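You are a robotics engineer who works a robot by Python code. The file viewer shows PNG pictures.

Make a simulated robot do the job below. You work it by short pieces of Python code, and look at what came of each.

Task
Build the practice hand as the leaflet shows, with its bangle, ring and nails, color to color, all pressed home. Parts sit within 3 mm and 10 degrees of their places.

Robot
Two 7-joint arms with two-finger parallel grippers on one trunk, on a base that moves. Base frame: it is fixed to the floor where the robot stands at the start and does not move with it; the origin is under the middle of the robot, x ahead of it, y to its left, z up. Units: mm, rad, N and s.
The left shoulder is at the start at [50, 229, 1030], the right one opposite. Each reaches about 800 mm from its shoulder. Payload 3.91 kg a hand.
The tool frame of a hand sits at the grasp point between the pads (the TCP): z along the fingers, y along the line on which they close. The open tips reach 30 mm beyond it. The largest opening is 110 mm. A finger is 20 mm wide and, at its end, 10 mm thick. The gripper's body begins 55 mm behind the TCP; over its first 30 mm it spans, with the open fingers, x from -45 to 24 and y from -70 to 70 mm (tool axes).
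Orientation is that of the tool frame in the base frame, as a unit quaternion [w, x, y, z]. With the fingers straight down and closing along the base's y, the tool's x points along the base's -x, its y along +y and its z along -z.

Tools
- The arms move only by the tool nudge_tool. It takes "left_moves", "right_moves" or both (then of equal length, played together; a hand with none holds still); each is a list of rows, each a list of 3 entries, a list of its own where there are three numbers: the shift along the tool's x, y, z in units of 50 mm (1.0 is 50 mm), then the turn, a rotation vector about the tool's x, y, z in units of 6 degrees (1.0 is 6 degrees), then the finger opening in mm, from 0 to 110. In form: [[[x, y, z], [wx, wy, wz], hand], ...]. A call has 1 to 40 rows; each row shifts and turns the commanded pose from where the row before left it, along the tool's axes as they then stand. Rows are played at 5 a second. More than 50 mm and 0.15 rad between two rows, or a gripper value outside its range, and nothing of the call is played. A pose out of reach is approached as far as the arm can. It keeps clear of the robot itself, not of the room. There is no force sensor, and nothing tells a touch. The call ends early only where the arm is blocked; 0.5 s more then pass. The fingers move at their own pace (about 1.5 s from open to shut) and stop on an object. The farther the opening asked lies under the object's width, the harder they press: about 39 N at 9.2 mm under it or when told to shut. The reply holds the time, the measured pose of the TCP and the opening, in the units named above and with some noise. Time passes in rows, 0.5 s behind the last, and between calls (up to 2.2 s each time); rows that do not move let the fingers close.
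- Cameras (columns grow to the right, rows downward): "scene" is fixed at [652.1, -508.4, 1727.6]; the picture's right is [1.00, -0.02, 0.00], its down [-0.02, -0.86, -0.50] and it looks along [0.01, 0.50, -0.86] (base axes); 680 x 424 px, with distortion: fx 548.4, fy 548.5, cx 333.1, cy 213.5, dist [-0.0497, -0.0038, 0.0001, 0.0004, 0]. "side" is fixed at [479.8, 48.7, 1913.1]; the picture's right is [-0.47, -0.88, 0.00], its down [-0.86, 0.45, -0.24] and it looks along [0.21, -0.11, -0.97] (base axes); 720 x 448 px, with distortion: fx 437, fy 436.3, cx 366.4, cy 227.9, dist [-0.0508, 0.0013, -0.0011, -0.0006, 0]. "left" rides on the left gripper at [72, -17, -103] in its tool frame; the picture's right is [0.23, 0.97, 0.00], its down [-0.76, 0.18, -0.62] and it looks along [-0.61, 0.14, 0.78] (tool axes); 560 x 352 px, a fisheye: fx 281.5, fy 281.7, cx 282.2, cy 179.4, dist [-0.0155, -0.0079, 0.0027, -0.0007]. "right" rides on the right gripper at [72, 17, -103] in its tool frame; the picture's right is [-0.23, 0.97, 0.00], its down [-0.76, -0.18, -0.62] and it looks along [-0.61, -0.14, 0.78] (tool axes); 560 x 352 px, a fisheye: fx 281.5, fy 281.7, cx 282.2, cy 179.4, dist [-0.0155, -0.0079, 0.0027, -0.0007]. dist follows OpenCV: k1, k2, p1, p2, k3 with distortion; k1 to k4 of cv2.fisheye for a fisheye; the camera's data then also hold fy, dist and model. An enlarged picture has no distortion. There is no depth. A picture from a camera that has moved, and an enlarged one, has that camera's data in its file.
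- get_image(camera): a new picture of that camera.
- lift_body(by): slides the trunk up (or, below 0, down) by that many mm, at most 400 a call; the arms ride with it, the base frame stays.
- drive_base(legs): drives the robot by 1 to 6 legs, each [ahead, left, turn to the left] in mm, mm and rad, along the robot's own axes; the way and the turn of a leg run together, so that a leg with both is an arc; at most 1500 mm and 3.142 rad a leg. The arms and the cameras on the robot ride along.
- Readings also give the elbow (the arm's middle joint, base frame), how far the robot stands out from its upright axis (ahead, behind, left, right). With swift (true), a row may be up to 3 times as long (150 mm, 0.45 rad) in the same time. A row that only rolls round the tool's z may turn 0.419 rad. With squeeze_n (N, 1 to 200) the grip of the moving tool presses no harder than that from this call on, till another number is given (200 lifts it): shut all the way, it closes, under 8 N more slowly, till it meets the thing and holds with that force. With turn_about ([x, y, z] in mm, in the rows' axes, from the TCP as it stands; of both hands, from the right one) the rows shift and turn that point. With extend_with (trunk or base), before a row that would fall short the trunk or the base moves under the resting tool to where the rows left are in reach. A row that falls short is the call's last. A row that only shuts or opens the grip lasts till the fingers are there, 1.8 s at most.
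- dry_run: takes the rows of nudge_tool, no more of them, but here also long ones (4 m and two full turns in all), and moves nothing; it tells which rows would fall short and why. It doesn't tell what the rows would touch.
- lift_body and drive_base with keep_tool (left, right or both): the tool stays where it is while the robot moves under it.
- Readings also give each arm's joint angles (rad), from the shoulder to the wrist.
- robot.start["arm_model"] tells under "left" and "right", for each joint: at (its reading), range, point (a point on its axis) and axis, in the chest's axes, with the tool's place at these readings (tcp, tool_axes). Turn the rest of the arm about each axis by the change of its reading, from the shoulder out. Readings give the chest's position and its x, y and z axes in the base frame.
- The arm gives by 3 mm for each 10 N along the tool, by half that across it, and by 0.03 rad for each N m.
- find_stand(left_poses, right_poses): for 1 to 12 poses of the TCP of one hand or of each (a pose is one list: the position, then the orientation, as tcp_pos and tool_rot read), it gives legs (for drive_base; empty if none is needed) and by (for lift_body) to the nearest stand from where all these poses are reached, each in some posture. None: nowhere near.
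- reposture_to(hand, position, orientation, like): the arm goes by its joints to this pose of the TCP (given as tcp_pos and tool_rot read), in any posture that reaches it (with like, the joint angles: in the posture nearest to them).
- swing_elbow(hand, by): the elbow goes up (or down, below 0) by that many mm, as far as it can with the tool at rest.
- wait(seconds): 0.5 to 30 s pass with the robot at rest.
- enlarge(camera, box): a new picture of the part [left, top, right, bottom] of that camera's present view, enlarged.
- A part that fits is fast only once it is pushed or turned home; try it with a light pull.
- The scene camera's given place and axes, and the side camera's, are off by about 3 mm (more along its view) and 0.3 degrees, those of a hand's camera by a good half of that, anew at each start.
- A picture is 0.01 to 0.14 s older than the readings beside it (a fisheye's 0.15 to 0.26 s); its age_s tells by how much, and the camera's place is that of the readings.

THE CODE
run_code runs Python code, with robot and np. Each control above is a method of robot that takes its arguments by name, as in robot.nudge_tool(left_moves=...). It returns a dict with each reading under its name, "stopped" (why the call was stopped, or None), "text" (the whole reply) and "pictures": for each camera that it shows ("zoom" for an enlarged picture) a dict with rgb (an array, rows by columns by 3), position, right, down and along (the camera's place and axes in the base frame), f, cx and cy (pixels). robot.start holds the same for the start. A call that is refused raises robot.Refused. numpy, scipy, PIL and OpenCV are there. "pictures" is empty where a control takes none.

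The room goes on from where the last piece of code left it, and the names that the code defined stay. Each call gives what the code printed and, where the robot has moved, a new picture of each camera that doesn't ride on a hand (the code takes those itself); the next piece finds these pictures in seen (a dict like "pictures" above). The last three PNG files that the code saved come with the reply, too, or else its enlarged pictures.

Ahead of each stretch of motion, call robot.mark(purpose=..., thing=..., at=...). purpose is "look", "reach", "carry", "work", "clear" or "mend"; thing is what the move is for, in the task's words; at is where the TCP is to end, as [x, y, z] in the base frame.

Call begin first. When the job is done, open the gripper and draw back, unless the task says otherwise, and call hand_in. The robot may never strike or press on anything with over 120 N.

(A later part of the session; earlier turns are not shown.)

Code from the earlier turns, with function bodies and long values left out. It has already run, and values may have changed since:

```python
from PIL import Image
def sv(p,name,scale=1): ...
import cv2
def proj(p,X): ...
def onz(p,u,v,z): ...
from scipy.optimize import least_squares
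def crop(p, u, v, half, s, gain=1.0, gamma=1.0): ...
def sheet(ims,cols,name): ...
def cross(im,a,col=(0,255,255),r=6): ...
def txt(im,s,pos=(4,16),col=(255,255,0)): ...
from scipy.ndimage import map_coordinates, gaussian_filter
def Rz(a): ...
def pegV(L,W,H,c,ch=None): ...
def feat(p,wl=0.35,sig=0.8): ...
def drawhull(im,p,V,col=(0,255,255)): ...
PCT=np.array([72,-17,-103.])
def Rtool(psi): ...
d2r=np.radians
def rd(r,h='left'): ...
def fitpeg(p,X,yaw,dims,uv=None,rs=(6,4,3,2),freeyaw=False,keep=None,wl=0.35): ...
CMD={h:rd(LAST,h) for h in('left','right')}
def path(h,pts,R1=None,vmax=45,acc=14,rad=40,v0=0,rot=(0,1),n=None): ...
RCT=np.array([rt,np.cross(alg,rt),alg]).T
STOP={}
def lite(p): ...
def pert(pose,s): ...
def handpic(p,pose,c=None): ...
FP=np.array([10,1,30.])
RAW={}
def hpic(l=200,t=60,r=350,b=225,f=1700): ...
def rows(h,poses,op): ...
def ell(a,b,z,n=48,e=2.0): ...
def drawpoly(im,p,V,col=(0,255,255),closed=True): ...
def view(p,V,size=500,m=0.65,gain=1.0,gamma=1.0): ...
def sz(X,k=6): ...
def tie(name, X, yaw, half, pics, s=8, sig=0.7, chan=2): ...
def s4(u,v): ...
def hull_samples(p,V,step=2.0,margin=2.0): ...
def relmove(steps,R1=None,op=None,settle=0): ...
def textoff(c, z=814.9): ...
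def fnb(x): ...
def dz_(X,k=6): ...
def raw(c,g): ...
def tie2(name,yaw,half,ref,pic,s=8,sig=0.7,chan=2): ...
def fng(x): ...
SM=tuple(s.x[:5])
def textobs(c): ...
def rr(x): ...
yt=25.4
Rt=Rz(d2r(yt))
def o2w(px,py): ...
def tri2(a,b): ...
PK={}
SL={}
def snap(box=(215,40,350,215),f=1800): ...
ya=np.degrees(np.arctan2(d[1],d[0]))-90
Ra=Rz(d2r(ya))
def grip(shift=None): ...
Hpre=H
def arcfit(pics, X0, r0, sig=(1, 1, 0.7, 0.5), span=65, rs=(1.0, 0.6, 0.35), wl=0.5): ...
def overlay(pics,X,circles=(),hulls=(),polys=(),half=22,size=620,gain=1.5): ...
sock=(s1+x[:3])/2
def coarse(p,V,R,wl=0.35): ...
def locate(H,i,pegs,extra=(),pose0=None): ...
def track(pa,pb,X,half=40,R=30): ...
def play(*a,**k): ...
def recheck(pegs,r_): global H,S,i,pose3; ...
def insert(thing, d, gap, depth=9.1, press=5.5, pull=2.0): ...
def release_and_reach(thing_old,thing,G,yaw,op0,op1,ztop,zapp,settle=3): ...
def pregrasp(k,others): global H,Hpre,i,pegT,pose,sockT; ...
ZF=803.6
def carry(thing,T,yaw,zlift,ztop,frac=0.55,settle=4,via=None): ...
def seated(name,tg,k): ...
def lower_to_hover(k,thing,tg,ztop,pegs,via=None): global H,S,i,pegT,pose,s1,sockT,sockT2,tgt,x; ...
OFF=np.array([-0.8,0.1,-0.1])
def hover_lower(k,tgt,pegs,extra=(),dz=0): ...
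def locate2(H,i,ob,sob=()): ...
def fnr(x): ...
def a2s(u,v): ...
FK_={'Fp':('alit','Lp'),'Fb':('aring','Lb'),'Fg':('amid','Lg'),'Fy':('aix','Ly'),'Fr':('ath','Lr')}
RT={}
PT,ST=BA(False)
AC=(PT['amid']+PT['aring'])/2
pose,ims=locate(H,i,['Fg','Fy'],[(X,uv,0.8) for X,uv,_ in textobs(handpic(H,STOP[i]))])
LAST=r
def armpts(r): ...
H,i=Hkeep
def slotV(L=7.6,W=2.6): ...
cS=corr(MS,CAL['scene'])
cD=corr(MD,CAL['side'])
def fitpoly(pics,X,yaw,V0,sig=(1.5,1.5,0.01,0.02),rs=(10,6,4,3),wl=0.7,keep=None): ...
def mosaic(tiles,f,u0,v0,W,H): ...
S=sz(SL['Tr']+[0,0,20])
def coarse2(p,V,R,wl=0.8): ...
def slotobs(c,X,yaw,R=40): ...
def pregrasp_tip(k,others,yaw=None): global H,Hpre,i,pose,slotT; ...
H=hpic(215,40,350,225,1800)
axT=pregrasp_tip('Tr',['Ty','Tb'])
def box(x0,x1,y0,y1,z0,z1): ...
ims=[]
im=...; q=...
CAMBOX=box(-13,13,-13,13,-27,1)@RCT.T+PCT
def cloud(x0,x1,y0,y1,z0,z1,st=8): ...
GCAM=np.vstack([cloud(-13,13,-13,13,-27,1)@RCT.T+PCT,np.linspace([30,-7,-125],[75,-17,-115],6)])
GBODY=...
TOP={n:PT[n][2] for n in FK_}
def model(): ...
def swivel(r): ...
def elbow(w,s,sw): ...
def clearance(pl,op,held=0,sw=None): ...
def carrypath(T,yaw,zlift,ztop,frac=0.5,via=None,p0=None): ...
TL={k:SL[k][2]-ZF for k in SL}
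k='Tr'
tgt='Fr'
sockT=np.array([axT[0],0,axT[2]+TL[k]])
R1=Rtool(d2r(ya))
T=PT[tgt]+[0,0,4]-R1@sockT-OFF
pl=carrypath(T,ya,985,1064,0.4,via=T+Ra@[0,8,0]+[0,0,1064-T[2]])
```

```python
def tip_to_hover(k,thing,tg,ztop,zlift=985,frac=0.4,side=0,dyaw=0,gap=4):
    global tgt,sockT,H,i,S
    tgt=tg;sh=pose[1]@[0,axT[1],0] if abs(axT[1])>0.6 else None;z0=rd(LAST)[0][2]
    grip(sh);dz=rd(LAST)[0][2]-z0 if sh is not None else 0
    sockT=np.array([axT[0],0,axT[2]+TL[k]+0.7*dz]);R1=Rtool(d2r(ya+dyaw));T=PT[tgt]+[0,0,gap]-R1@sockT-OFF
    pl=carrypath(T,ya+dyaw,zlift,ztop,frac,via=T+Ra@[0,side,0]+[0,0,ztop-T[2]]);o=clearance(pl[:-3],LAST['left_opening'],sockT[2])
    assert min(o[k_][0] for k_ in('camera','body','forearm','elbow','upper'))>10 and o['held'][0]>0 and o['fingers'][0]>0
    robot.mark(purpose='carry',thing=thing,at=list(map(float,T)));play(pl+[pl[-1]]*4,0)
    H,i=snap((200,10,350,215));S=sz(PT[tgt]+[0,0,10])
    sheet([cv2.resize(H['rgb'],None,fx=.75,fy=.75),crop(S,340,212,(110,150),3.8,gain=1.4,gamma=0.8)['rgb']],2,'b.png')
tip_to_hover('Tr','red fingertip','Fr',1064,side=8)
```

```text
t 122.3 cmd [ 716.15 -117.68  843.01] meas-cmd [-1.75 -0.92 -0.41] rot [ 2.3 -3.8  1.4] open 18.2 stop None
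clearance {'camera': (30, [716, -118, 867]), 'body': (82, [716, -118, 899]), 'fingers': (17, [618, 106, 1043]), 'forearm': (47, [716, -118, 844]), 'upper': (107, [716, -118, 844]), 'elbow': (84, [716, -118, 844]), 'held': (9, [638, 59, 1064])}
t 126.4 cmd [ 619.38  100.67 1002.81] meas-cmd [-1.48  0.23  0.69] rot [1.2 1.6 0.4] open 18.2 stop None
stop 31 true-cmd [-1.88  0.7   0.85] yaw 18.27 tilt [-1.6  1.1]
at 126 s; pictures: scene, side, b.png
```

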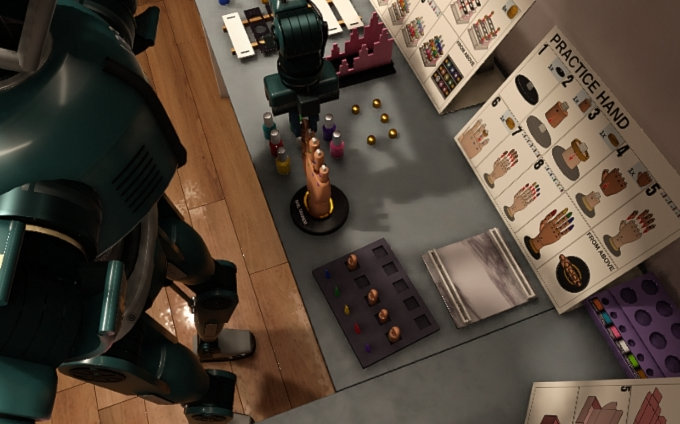

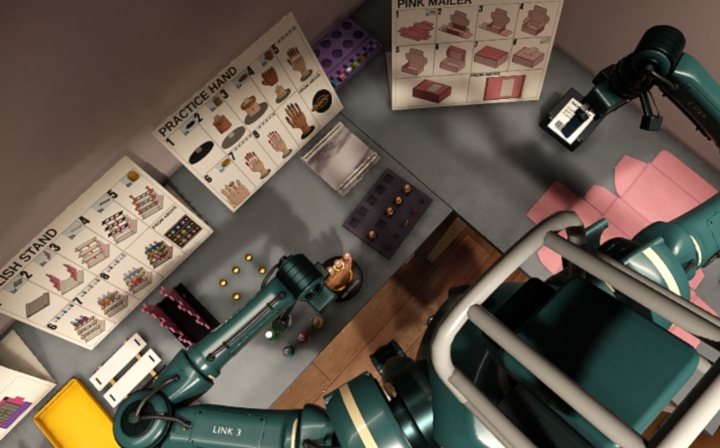

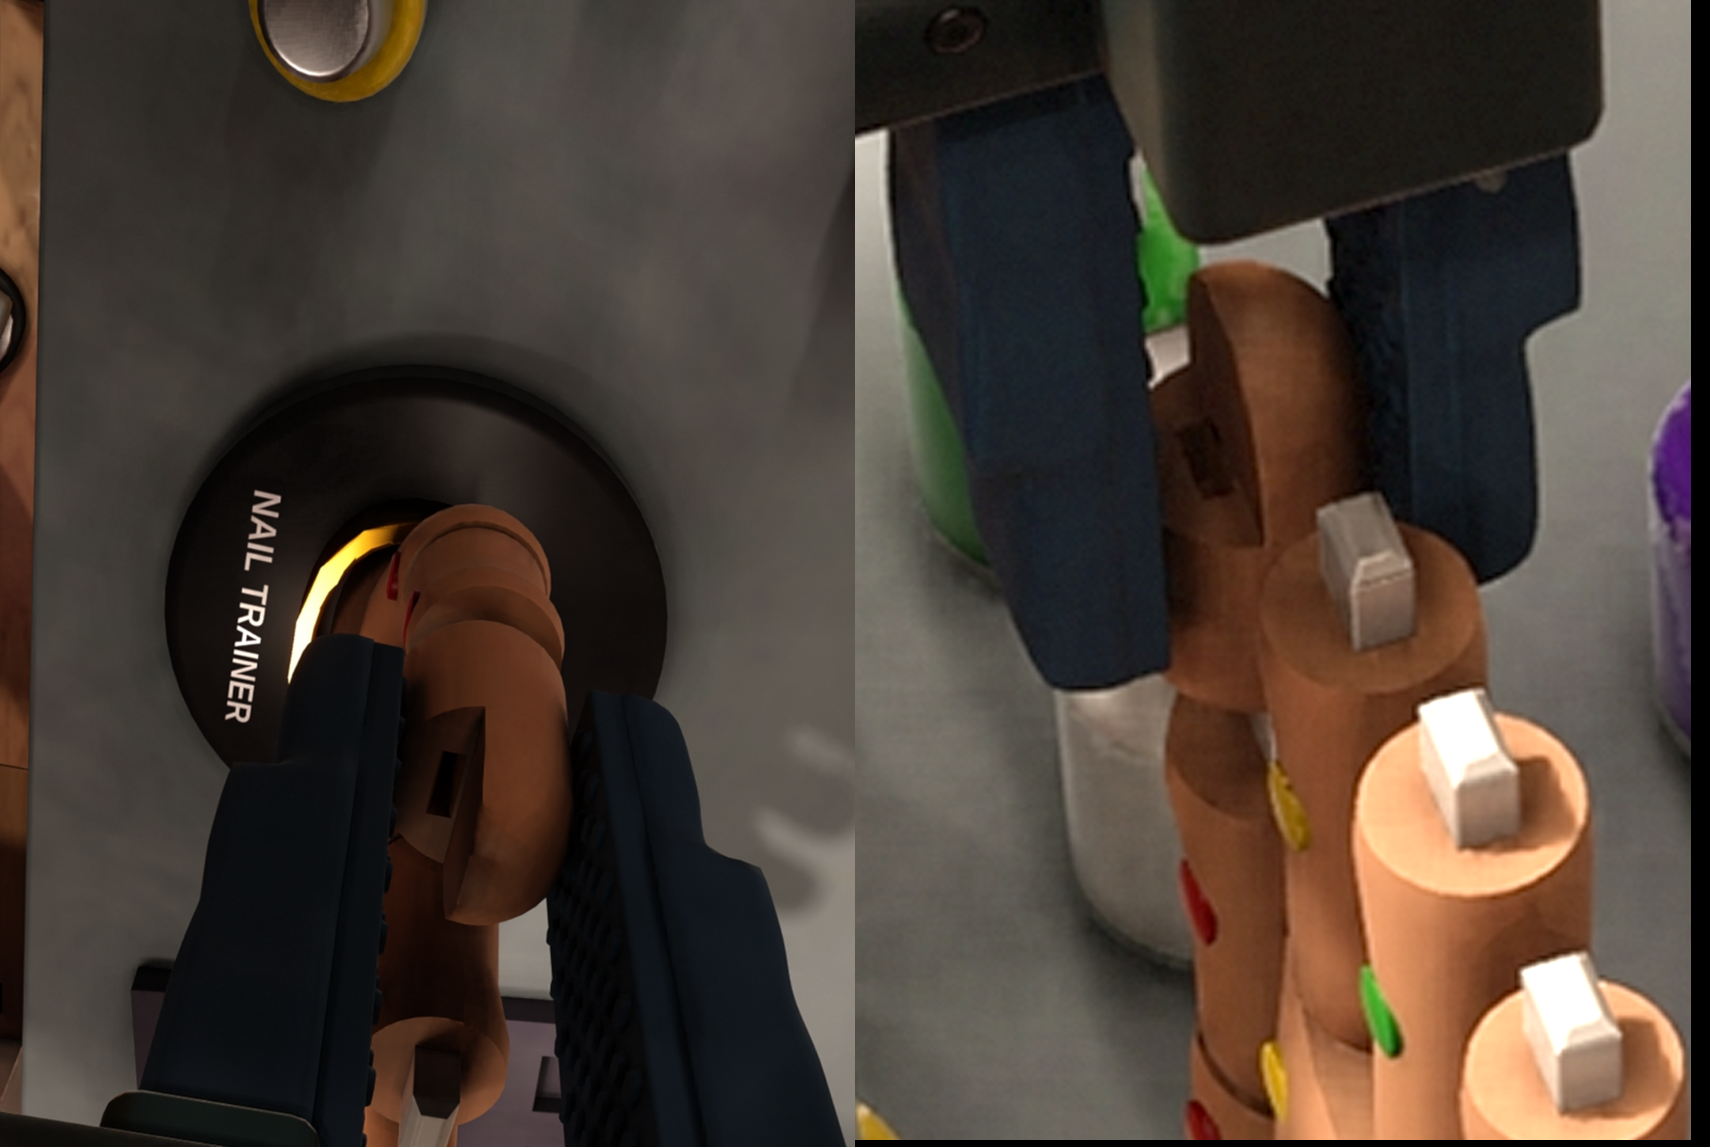

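```python
def hover_tip(k,pegs,rim=False,slots=(),dyaw=0,scene_slot=True):
    global pose,sock
    c=handpic(H,STOP[i]);ob=[(X,uv,0.8) for X,uv,_ in textobs(c)];ims=[]
    for a_ in pegs:
        d0=coarse(c,pegV(*SM)@Ra.T+PT[a_],36);uv,_,e,im=fitpeg(c,PT[a_],ya,SM,proj(c,PT[a_])+d0,rs=(6,4,3));ob.append((PT[a_],uv,1.0));ims.append(cv2.resize(im,(400,400)))
    for X in slots:
        X2,y,im=slotobs(c,X,ya,30);ob.append((X,proj(c,X2),1.5));ims.append(im)
    ps=locate2(H,i,ob) if ob else STOP[i];c=handpic(H,ps)
    if rim:
        Xs=PT[tgt]-[0,0,9.1];xr,e=arcfit([c],Xs,RT[tgt],sig=(2,2,0.01,0.01),span=60,rs=(1.0,0.6,0.35),wl=0.9);ob.append((Xs,proj(c,xr[:3]),1.5));print('rim',np.round(xr[:3]-Xs,2),round(e,2));ps=locate2(H,i,ob);c=handpic(H,ps)
    Rp_=ps[1]@Rtool(d2r(ya+dyaw)).T@Ra   # part axes in the world
    sl0=ps[1].T@(Rp_@[-3.25,0,TL[k]])+sockT
    X2,y,im=slotobs(c,ps[0]+ps[1]@sl0,ya,22);uvh=proj(c,X2);ims.append(im)
    if scene_slot: X3,y3,im=slotobs(S,X2,ya,5);uvs=proj(S,X3);ims.append(im)
    def rr(x):
        p_=pert(STOP[i],x[:6]);cc=handpic(lite(H),p_);Xw=p_[0]+p_[1]@(sl0+x[6:])
        return np.concatenate([x/[.8,.8,.6,2.5,2.5,2.5,.7,.25,.6]]+[(proj(cc,X)-uv)/s for X,uv,s in ob]+[(proj(cc,Xw)-uvh)/1.5]+([(proj(S,Xw)-uvs)/0.6] if scene_slot else []))
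    s=least_squares(rr,np.zeros(9));pose=pert(STOP[i],s.x[:6]);c=handpic(H,pose);Xw=pose[0]+pose[1]@(sl0+s.x[6:]);print('fix',np.round(s.x,2),'res',np.round(s.fun[9:],1),'slot yaw',round(y,1))
    s1=Xw-Rp_@[-3.25,0,TL[k]];x,e=arcfit([c],s1,RT[tgt],sig=(1,1,0.01,0.2),span=55,wl=0.8)
    print('to go by slot',np.round(PT[tgt]-s1,2),'by rim',np.round(PT[tgt]-x[:3],2),'r',round(x[3],2),round(e,2),'true-cmd',np.round(pose[0]-CMD['left'][0],2))
    sheet(overlay([c,S],s1+[0,0,6],[(s1,x[3]),(PT[tgt]-[0,0,9.1],RT[tgt])],[pegV(*SM)@Ra.T+PT[tgt]],[slotV()@Rp_.T+Xw],half=24,size=760,gain=1.8),2,'a.png');sheet(ims,4,'b.png')
    return PT[tgt]-(s1+x[:3])/2
d=hover_tip('Tr',[],rim=True)
```

```text
hand fix [-0.15 -0.13  0.01 -0.3   0.4  -0.42] res [ 0.2  0.2 -0.3 -0.2]
rim [ 0.31 -0.17 -0.  ] 0.06
hand fix [-0.42 -0.02 -0.17 -1.1  -0.73  0.29] res [ 0.4  0.4 -0.3 -0.1 -0.2 -0.4]
fix [-0.39 -0.13 -0.42 -1.13 -0.74  0.14  0.37 -0.04  0.53] res [ 0.4  0.3 -0.3 -0.1 -0.  -0.3 -0.   0.2  0.1 -0.2] slot yaw 16.9
to go by slot [ 1.65 -0.8  -4.  ] by rim [ 1.64 -0.81 -4.  ] r 9.8 0.05 true-cmd [-2.26  0.56  0.43]
at 126 s; pictures: a.png, b.png
```

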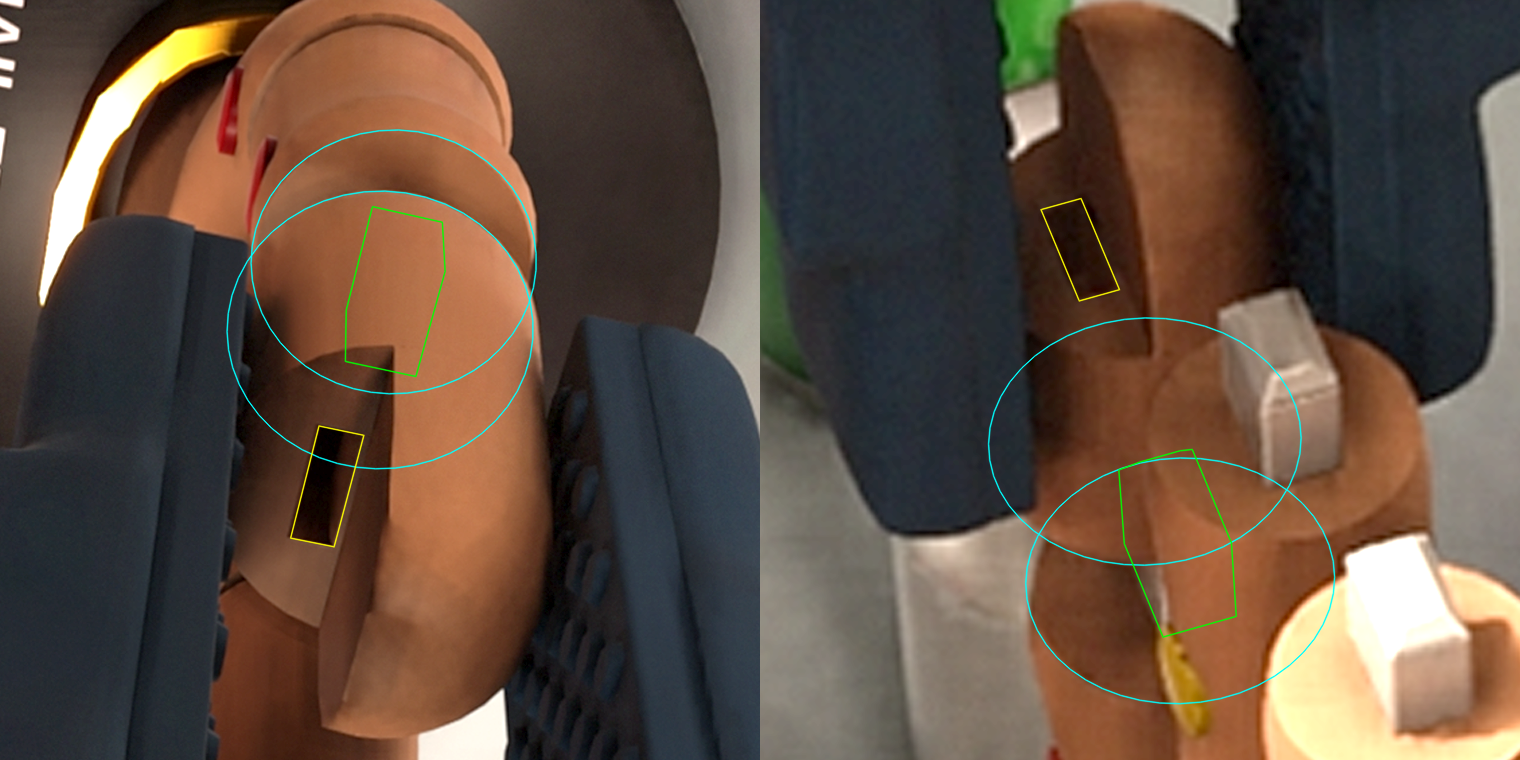

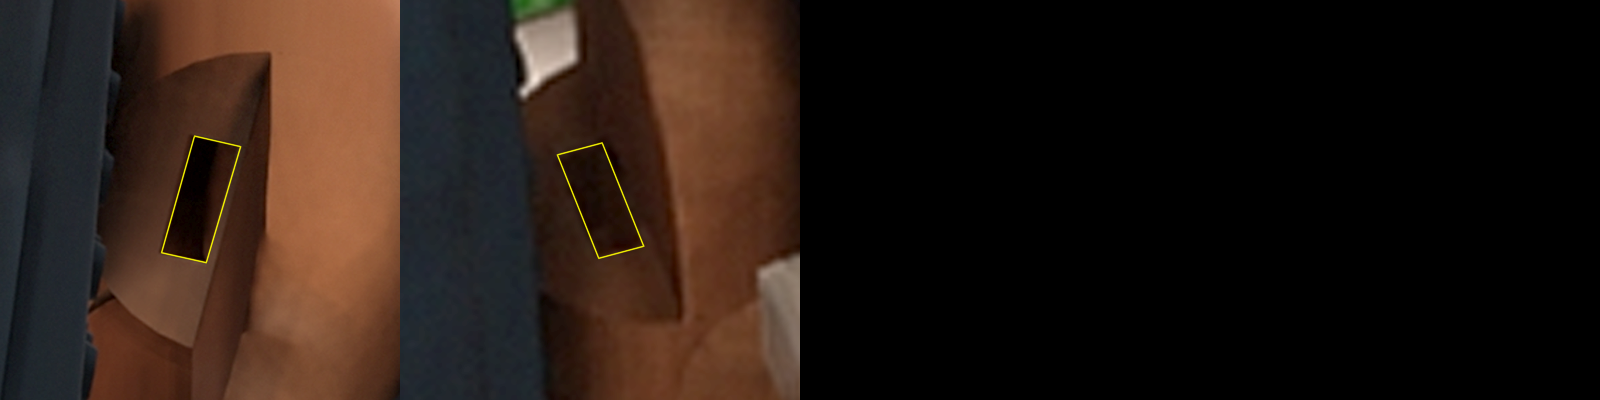

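```python
def nearer(thing,d,gap=1.5):
    global H,i,S
    st=np.array([d[0],d[1],d[2]+gap]);robot.mark(purpose='carry',thing=thing,at=list(map(float,CMD['left'][0]+st)))
    relmove([st*[.7,.7,.35],st*[1,1,.75],st],settle=3);H,i=snap((200,10,350,215));S=sz(PT[tgt]+[0,0,10])
nearer('red fingertip',d);d=hover_tip('Tr',[],rim=True)
ok=False
if np.hypot(d[0],d[1])<0.7: ok=insert('red fingertip',d,-d[2]);print(ok)
```

```text
t 127.7 cmd [ 621.02   99.87 1000.3 ] meas-cmd [-0.92 -1.37  0.9 ] rot [1.2 1.6 0.4] open 18.2 stop None
stop 32 true-cmd [-1.06 -1.2   0.54] yaw 18.23 tilt [-2.   0.5]
hand fix [-0.09  0.98 -0.33  2.93  0.1  -0.59] res [ 0.3  0.  -0.1 -0.4]
rim [ 0.42 -0.56 -0.  ] 0.06
hand fix [-0.43  1.44 -0.63  0.37 -1.29  0.52] res [ 0.4  0.4 -0.2 -0.2 -0.1 -0.9]
fix [-0.44  1.39 -0.85  0.17 -1.51  0.39  0.37 -0.06  0.53] res [ 0.3  0.3 -0.2 -0.2  0.2 -0.6 -0.1  0.1  0.3 -0.2] slot yaw 16.9
to go by slot [-0.76  0.36 -0.76] by rim [-0.76  0.35 -0.76] r 9.8 0.05 true-cmd [-1.5   0.19 -0.31]
at 128 s; pictures: scene, side, a.png, b.png
```

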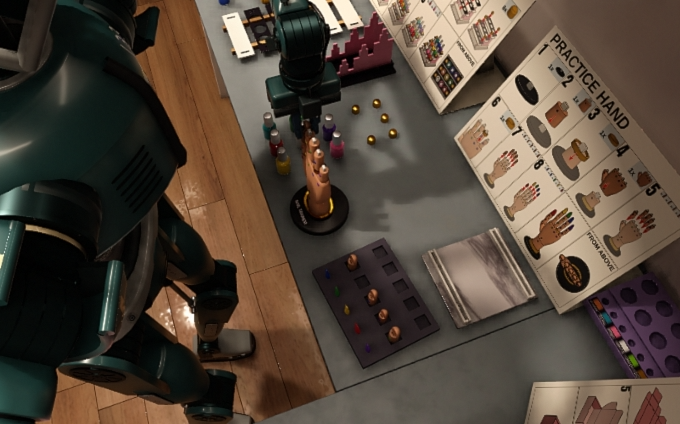

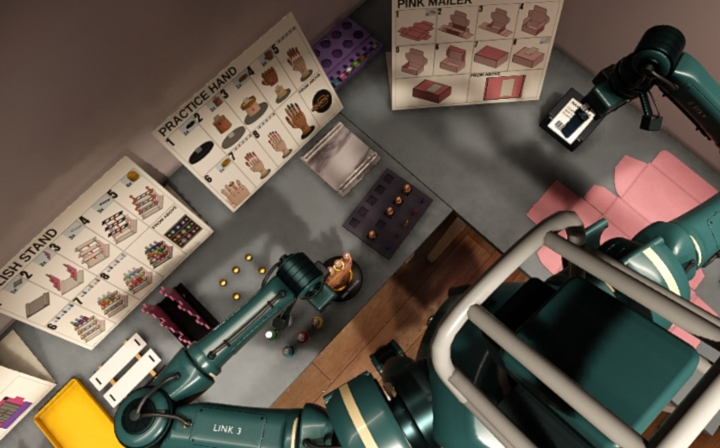

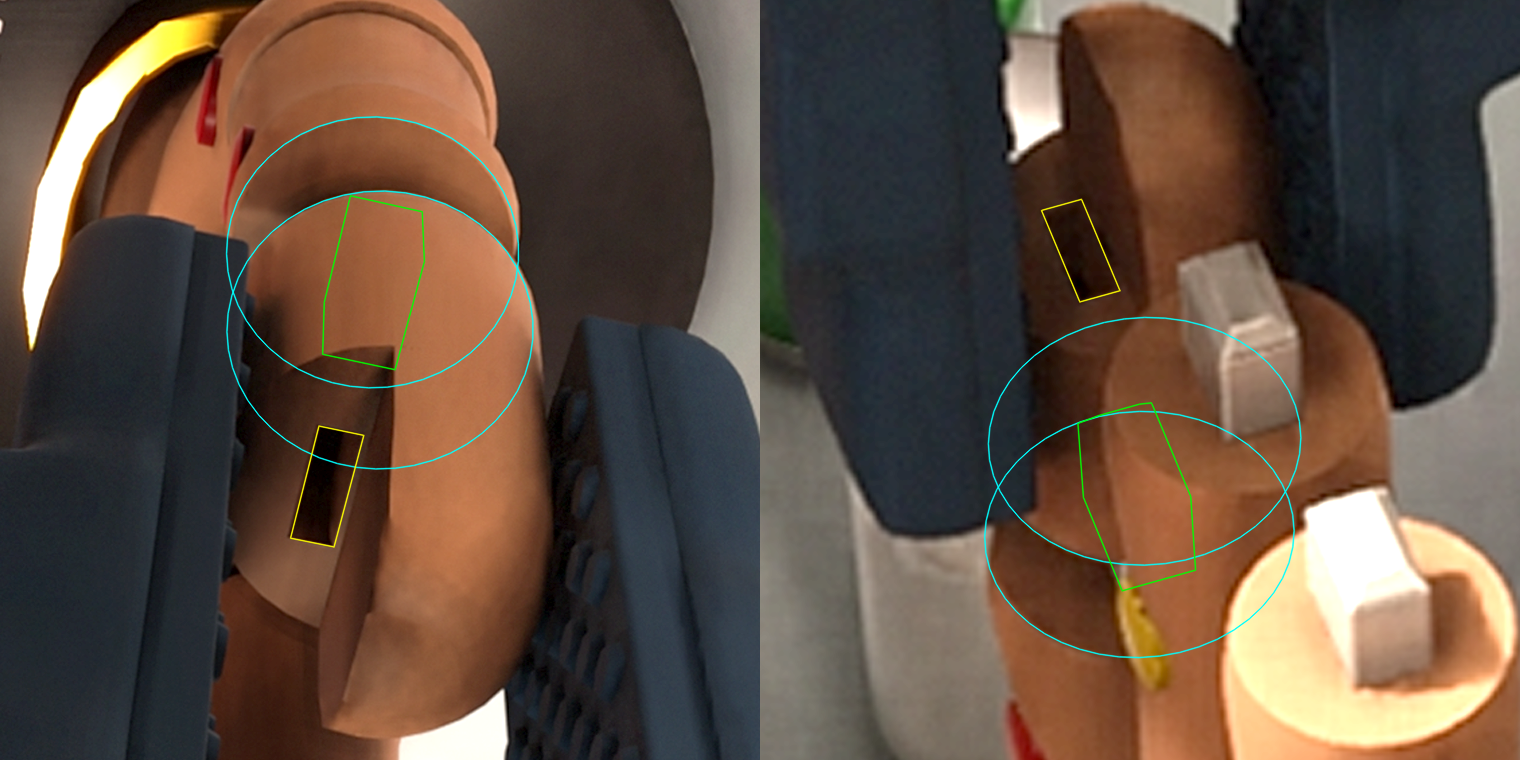

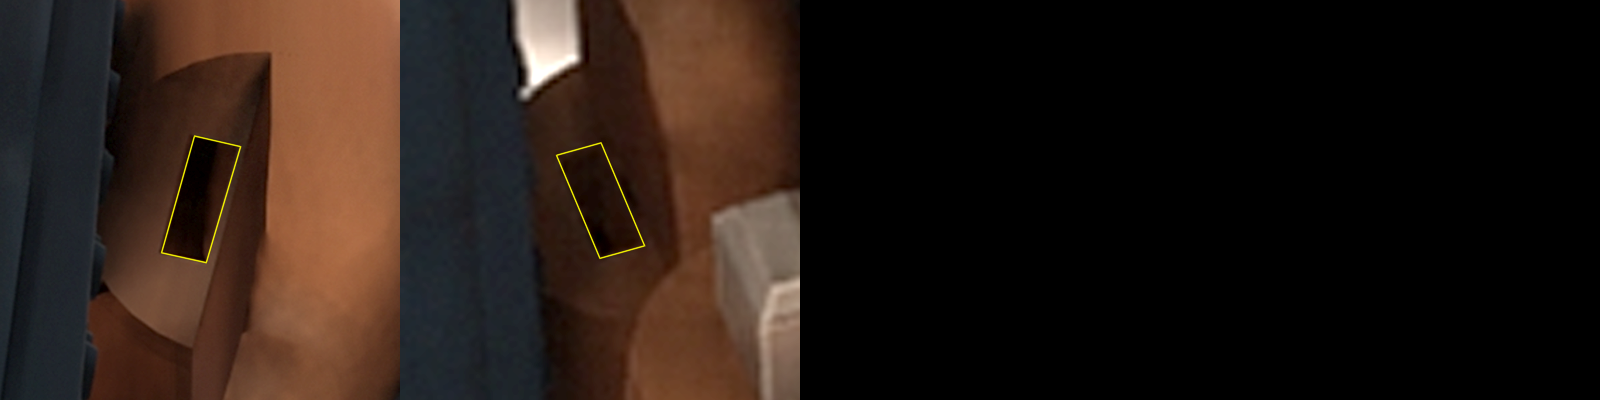

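```python
import inspect
ok=insert('red fingertip',[-0.55,0.27],0.8);print(ok,CMD['left'][0],rd(LAST)[0])
H,i=snap((200,10,350,215));S=sz(PT[tgt]+[0,0,5])
sheet([cv2.resize(H['rgb'],None,fx=.75,fy=.75),crop(S,340,212,(110,150),3.8,gain=1.4,gamma=0.8)['rgb']],2,'b.png')
```

```text
t 128.6 cmd [620.47 100.14 994.5 ] meas-cmd [-1.57 -0.84  0.2 ] rot [1.2 1.6 0.4] open 18.2 stop None
t 129.7 cmd [620.47 100.14 984.9 ] meas-cmd [-1.27  0.16  5.2 ] rot [2.8 0.4 0.4] open 18.2 stop None
pressed: above expected seat by -1.20
t 130.6 cmd [620.47 100.14 992.1 ] meas-cmd [-1.07  0.06 -1.8 ] rot [ 1.2  1.6 -1.3] open 18.2 stop None
pulled: gave 0.20
True [620.472 100.136 992.1  ] [619.4 100.2 990.3]
stop 33 true-cmd [-1.    0.09 -1.73] yaw 18.13 tilt [-1.9  2.3]
at 131 s; pictures: scene, side, b.png
```

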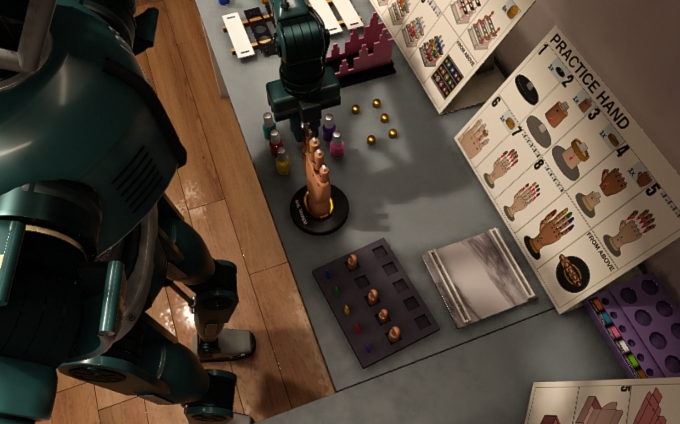

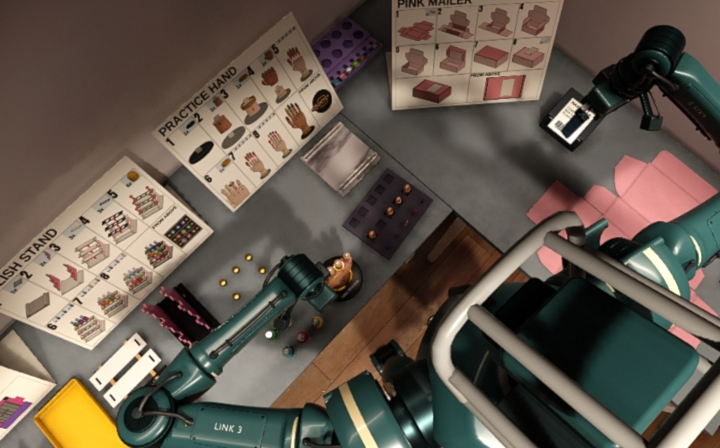

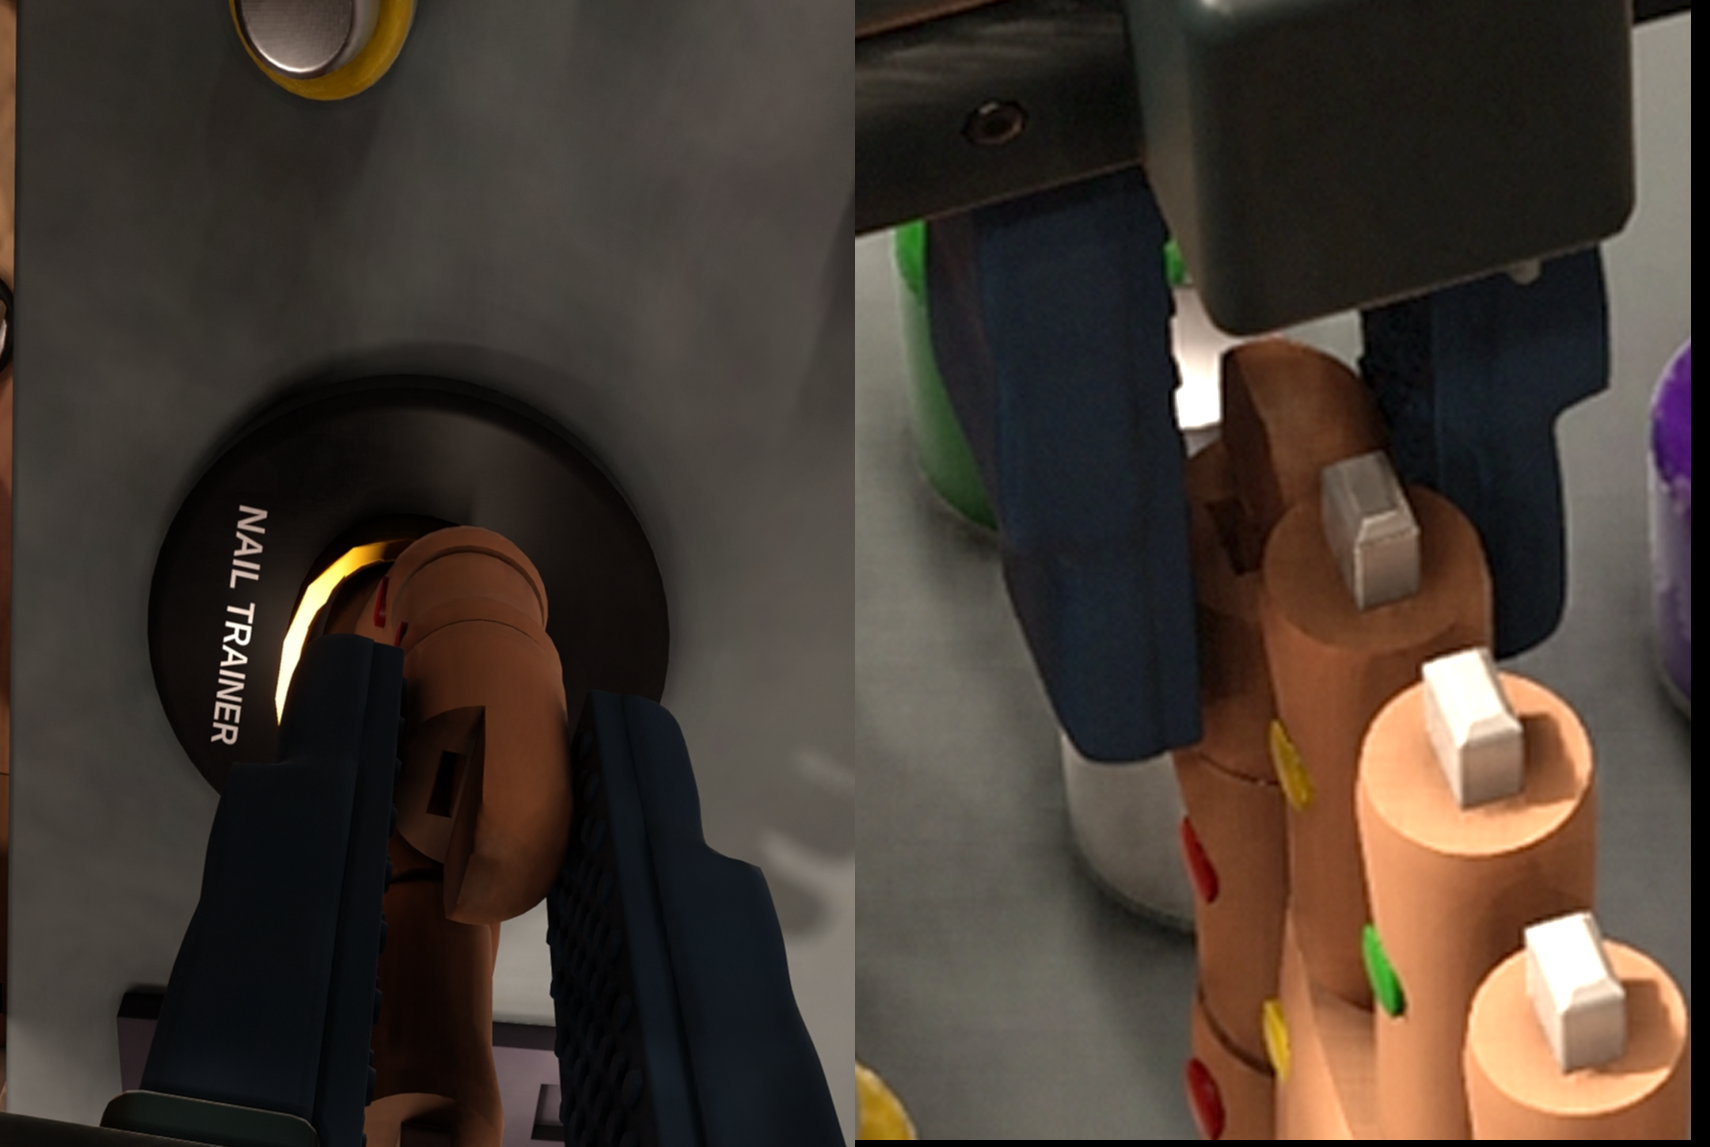

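```python
TOP['Fr']=990.0
def reachpath(G,yaw,ztop,zapp,frac=.45,rad=(12,50,25),rot=(0.25,0.75)):
    p0,R0=CMD['left']
    top=np.array([p0[0],p0[1],ztop]);app=np.array([G[0],G[1],zapp]);dv=app-top;mid=top+dv*np.array([frac,frac,0.05])
    return path('left',[top,mid,app,G],Rtool(d2r(yaw)),vmax=42,acc=10,rad=list(rad),rot=rot)
G=np.array([*PK['Tp'][:2],843.0])-OFF*[1,1,0];print(G,SL['Tp']+Rt@[3.25,0,0])
pl=reachpath(G,yt,1058,920);print(' '.join(str(np.round(p).astype(int).tolist()) for p,R in pl))
clearance(pl,32)
```

```text
[ 747.725 -187.418  843.   ] [ 746.754 -187.073  824.809]
[620, 100, 998] [620, 100, 1013] [620, 100, 1038] [628, 82, 1057] [645, 45, 1055] [662, 7, 1053] [678, -29, 1043] [692, -62, 1024] [706, -92, 999] [719, -122, 974] [732, -152, 949] [745, -180, 922] [748, -187, 889] [748, -187, 864] [748, -187, 849] [748, -187, 843]
clearance {'camera': (88, [716, -115, 980]), 'body': (33, [620, 100, 994]), 'fingers': (4, [620, 100, 1013]), 'forearm': (81, [748, -187, 843]), 'upper': (96, [748, -187, 843]), 'elbow': (71, [748, -187, 843])}
at 131 s; pictures: none, as the robot has not moved
```

```python
r=release_and_reach('red fingertip','purple fingertip',G,yt,30,30,1058,920,settle=4)
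H,i=snap((215,40,350,225));axT=pregrasp_tip('Tp',['Tb'])
sv(H['rgb'],'b.png')
```

```text
[620, 100, 998] [620, 100, 1013] [620, 100, 1038] [628, 82, 1057] [645, 45, 1055] [662, 7, 1053] [678, -29, 1043] [692, -62, 1024] [706, -92, 999] [719, -122, 974] [732, -152, 949] [745, -180, 922] [748, -187, 889] [748, -187, 864] [748, -187, 849] [748, -187, 843]
t 135.3 cmd [ 747.72 -187.42  843.  ] meas-cmd [-1.92  0.42  1.3 ] rot [-0.6  2.8  1.4] open 30.6 stop None
stop 34 true-cmd [-2.    0.41  1.49] yaw 25.50 tilt [-2.8 -0.8]
hand fix [ 1.27 -0.54 -0.02  0.38  0.06 -1.32] res [-0.3 -0.5  0.4  0.6]
axis in tool [ 0.51  0.03 19.66] true-cmd [-0.72 -0.13  1.46]
Traceback (most recent call last):
  File "code88", line 3, in <module>
    sv(H['rgb'],'b.png')
    ~~^^^^^^^^^^^^^^^^^^
  File "code1", line 6, in sv
    im=Image.fromarray(np.asarray(p['rgb']).astype(np.uint8))
                                  ~^^^^^^^
IndexError: only integers, slices (`:`), ellipsis (`...`), numpy.newaxis (`None`) and integer or boolean arrays are valid indices
at 135 s; pictures: scene, side, a.png
```

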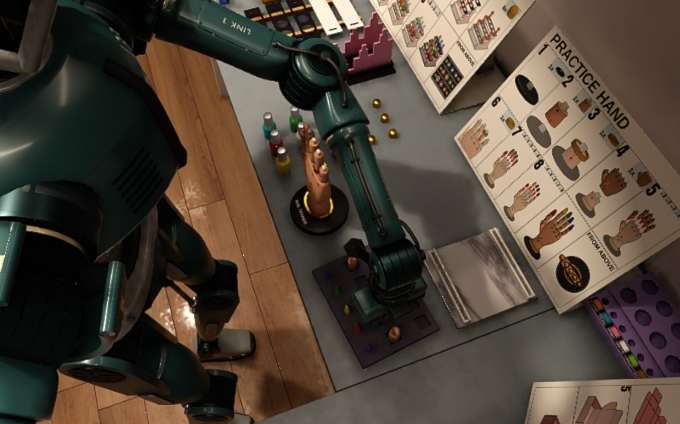

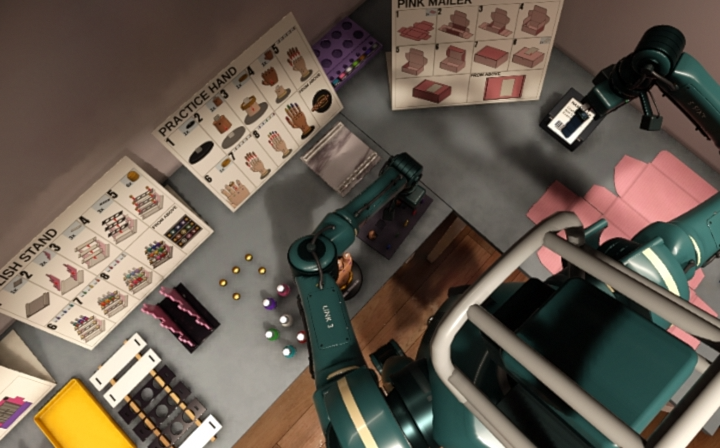

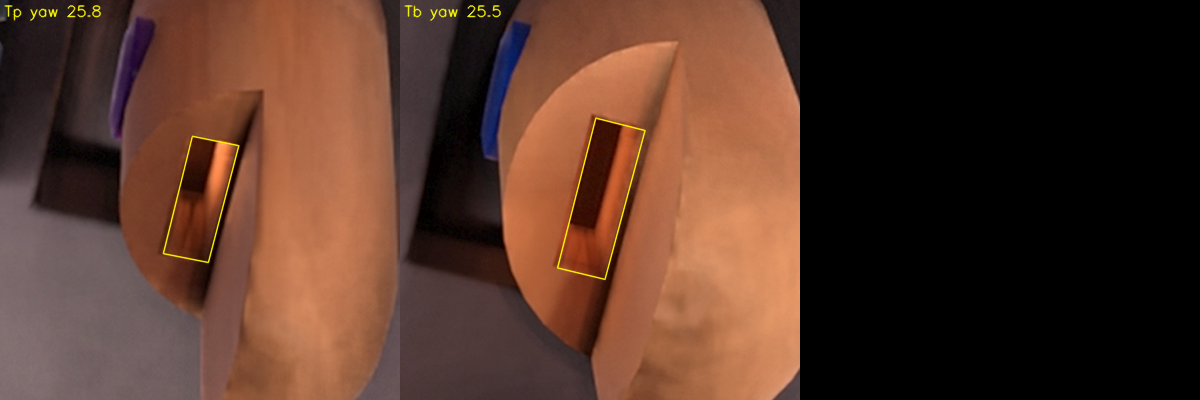

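```python
pose34=pose;H34n=H;i34=i
Hw,iw=snap((130,10,280,225));NV={};NV[34]=(Hw,pose34)
sv(Hw,'b.png')
```

```text
stop 35 true-cmd [-1.99  0.41  1.48] yaw 25.50 tilt [-2.8 -0.8]
at 135 s; pictures: b.png
```

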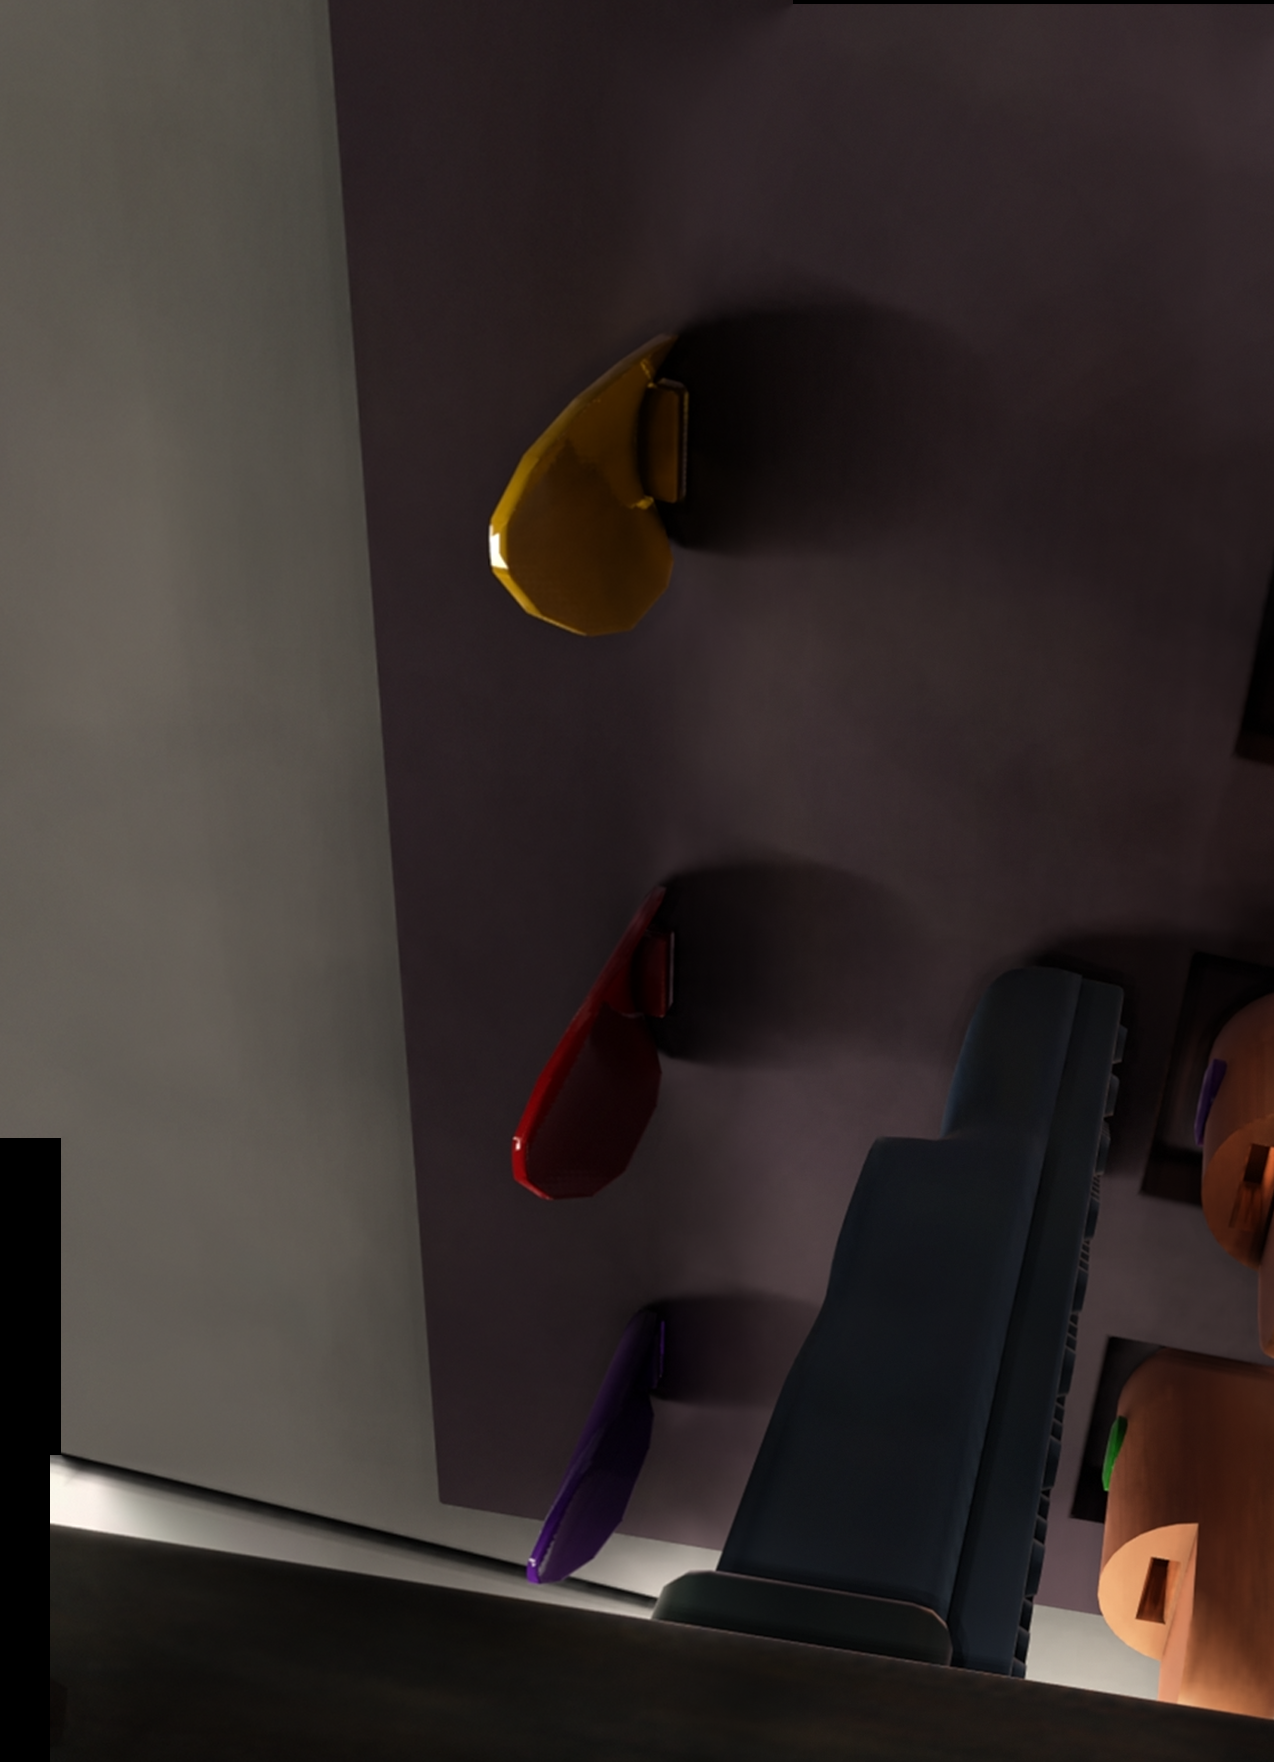

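```python
sT=np.array([axT[0],0,axT[2]+TL['Tp']]);R1=Rtool(d2r(ya));T=PT['Fp']+[0,0,3]-R1@sT-OFF;print(T)
for zl,fr in((920,.7),(940,.6)):
    pl=carrypath(T,ya,zl,1056,fr);print(' '.join(str(np.round(p).astype(int).tolist()) for p,R in pl));clearance(pl[:-3],15,sT[2])
```

```text
[ 650.499    5.723 1042.261]
[748, -187, 848] [748, -187, 862] [748, -187, 885] [745, -182, 915] [735, -162, 946] [721, -134, 973] [707, -107, 1001] [693, -80, 1028] [679, -50, 1049] [665, -23, 1056] [655, -3, 1056] [651, 5, 1048] [650, 6, 1042]
clearance {'camera': (96, [718, -127, 980]), 'body': (104, [665, -23, 1056]), 'fingers': (31, [665, -23, 1056]), 'forearm': (69, [748, -187, 844]), 'upper': (80, [748, -187, 844]), 'elbow': (56, [748, -187, 844]), 'held': (28, [665, -23, 1056])}
[748, -187, 848] [748, -187, 863] [748, -187, 886] [747, -186, 919] [740, -171, 955] [726, -144, 984] [712, -116, 1012] [697, -87, 1038] [680, -54, 1053] [666, -25, 1056] [655, -4, 1056] [651, 5, 1048] [650, 6, 1042]
clearance {'camera': (107, [748, -187, 875]), 'body': (104, [666, -25, 1056]), 'fingers': (32, [666, -25, 1056]), 'forearm': (69, [748, -187, 844]), 'upper': (80, [748, -187, 844]), 'elbow': (56, [748, -187, 844]), 'held': (29, [666, -25, 1056])}
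at 135 s; pictures: none, as the robot has not moved
```

```python
OFF=np.array([-1.0,0.1,-0.1])
tip_to_hover('Tp','purple fingertip','Fp',1056,zlift=920,frac=0.7,gap=3)
d=hover_tip('Tp',['Fb','Fg']);print(d)
```

```text
t 136.1 cmd [ 747.72 -187.42  843.  ] meas-cmd [-1.82  0.52  1.3 ] rot [-0.6  2.8  1.4] open 13.7 stop None
clearance {'camera': (96, [718, -127, 980]), 'body': (104, [665, -23, 1056]), 'fingers': (31, [665, -23, 1056]), 'forearm': (69, [748, -187, 844]), 'upper': (80, [748, -187, 844]), 'elbow': (56, [748, -187, 844]), 'held': (28, [665, -23, 1056])}
t 139.6 cmd [ 650.7     5.72 1042.26] meas-cmd [-2.4   0.08  0.44] rot [-1.2 -1.6  5.9] open 13.7 stop None
stop 36 true-cmd [-1.43  0.57  0.67] yaw 18.60 tilt [ 1.9 -1.8]
hand fix [-0.19 -0.13 -0.32 -0.67 -0.99  0.21] res [ 0.1  0.1 -0.  -0.5 -0.1  0.3]
fix [ 0.23  0.06  0.04  0.41  0.34  9.29  0.34  0.48 -0.96] res [ 0.5 -0.1 -3.1 -1.7 -0.9  0.4  5.   1.8 -8.   3. ] slot yaw 17.5
to go by slot [-0.23 -0.9  -4.76] by rim [ 0.23 -0.9  -4.76] r 7.45 0.03 true-cmd [-1.2   0.63  0.71]
[ 0.004 -0.899 -4.765]
at 140 s; pictures: scene, side, a.png, b.png
```

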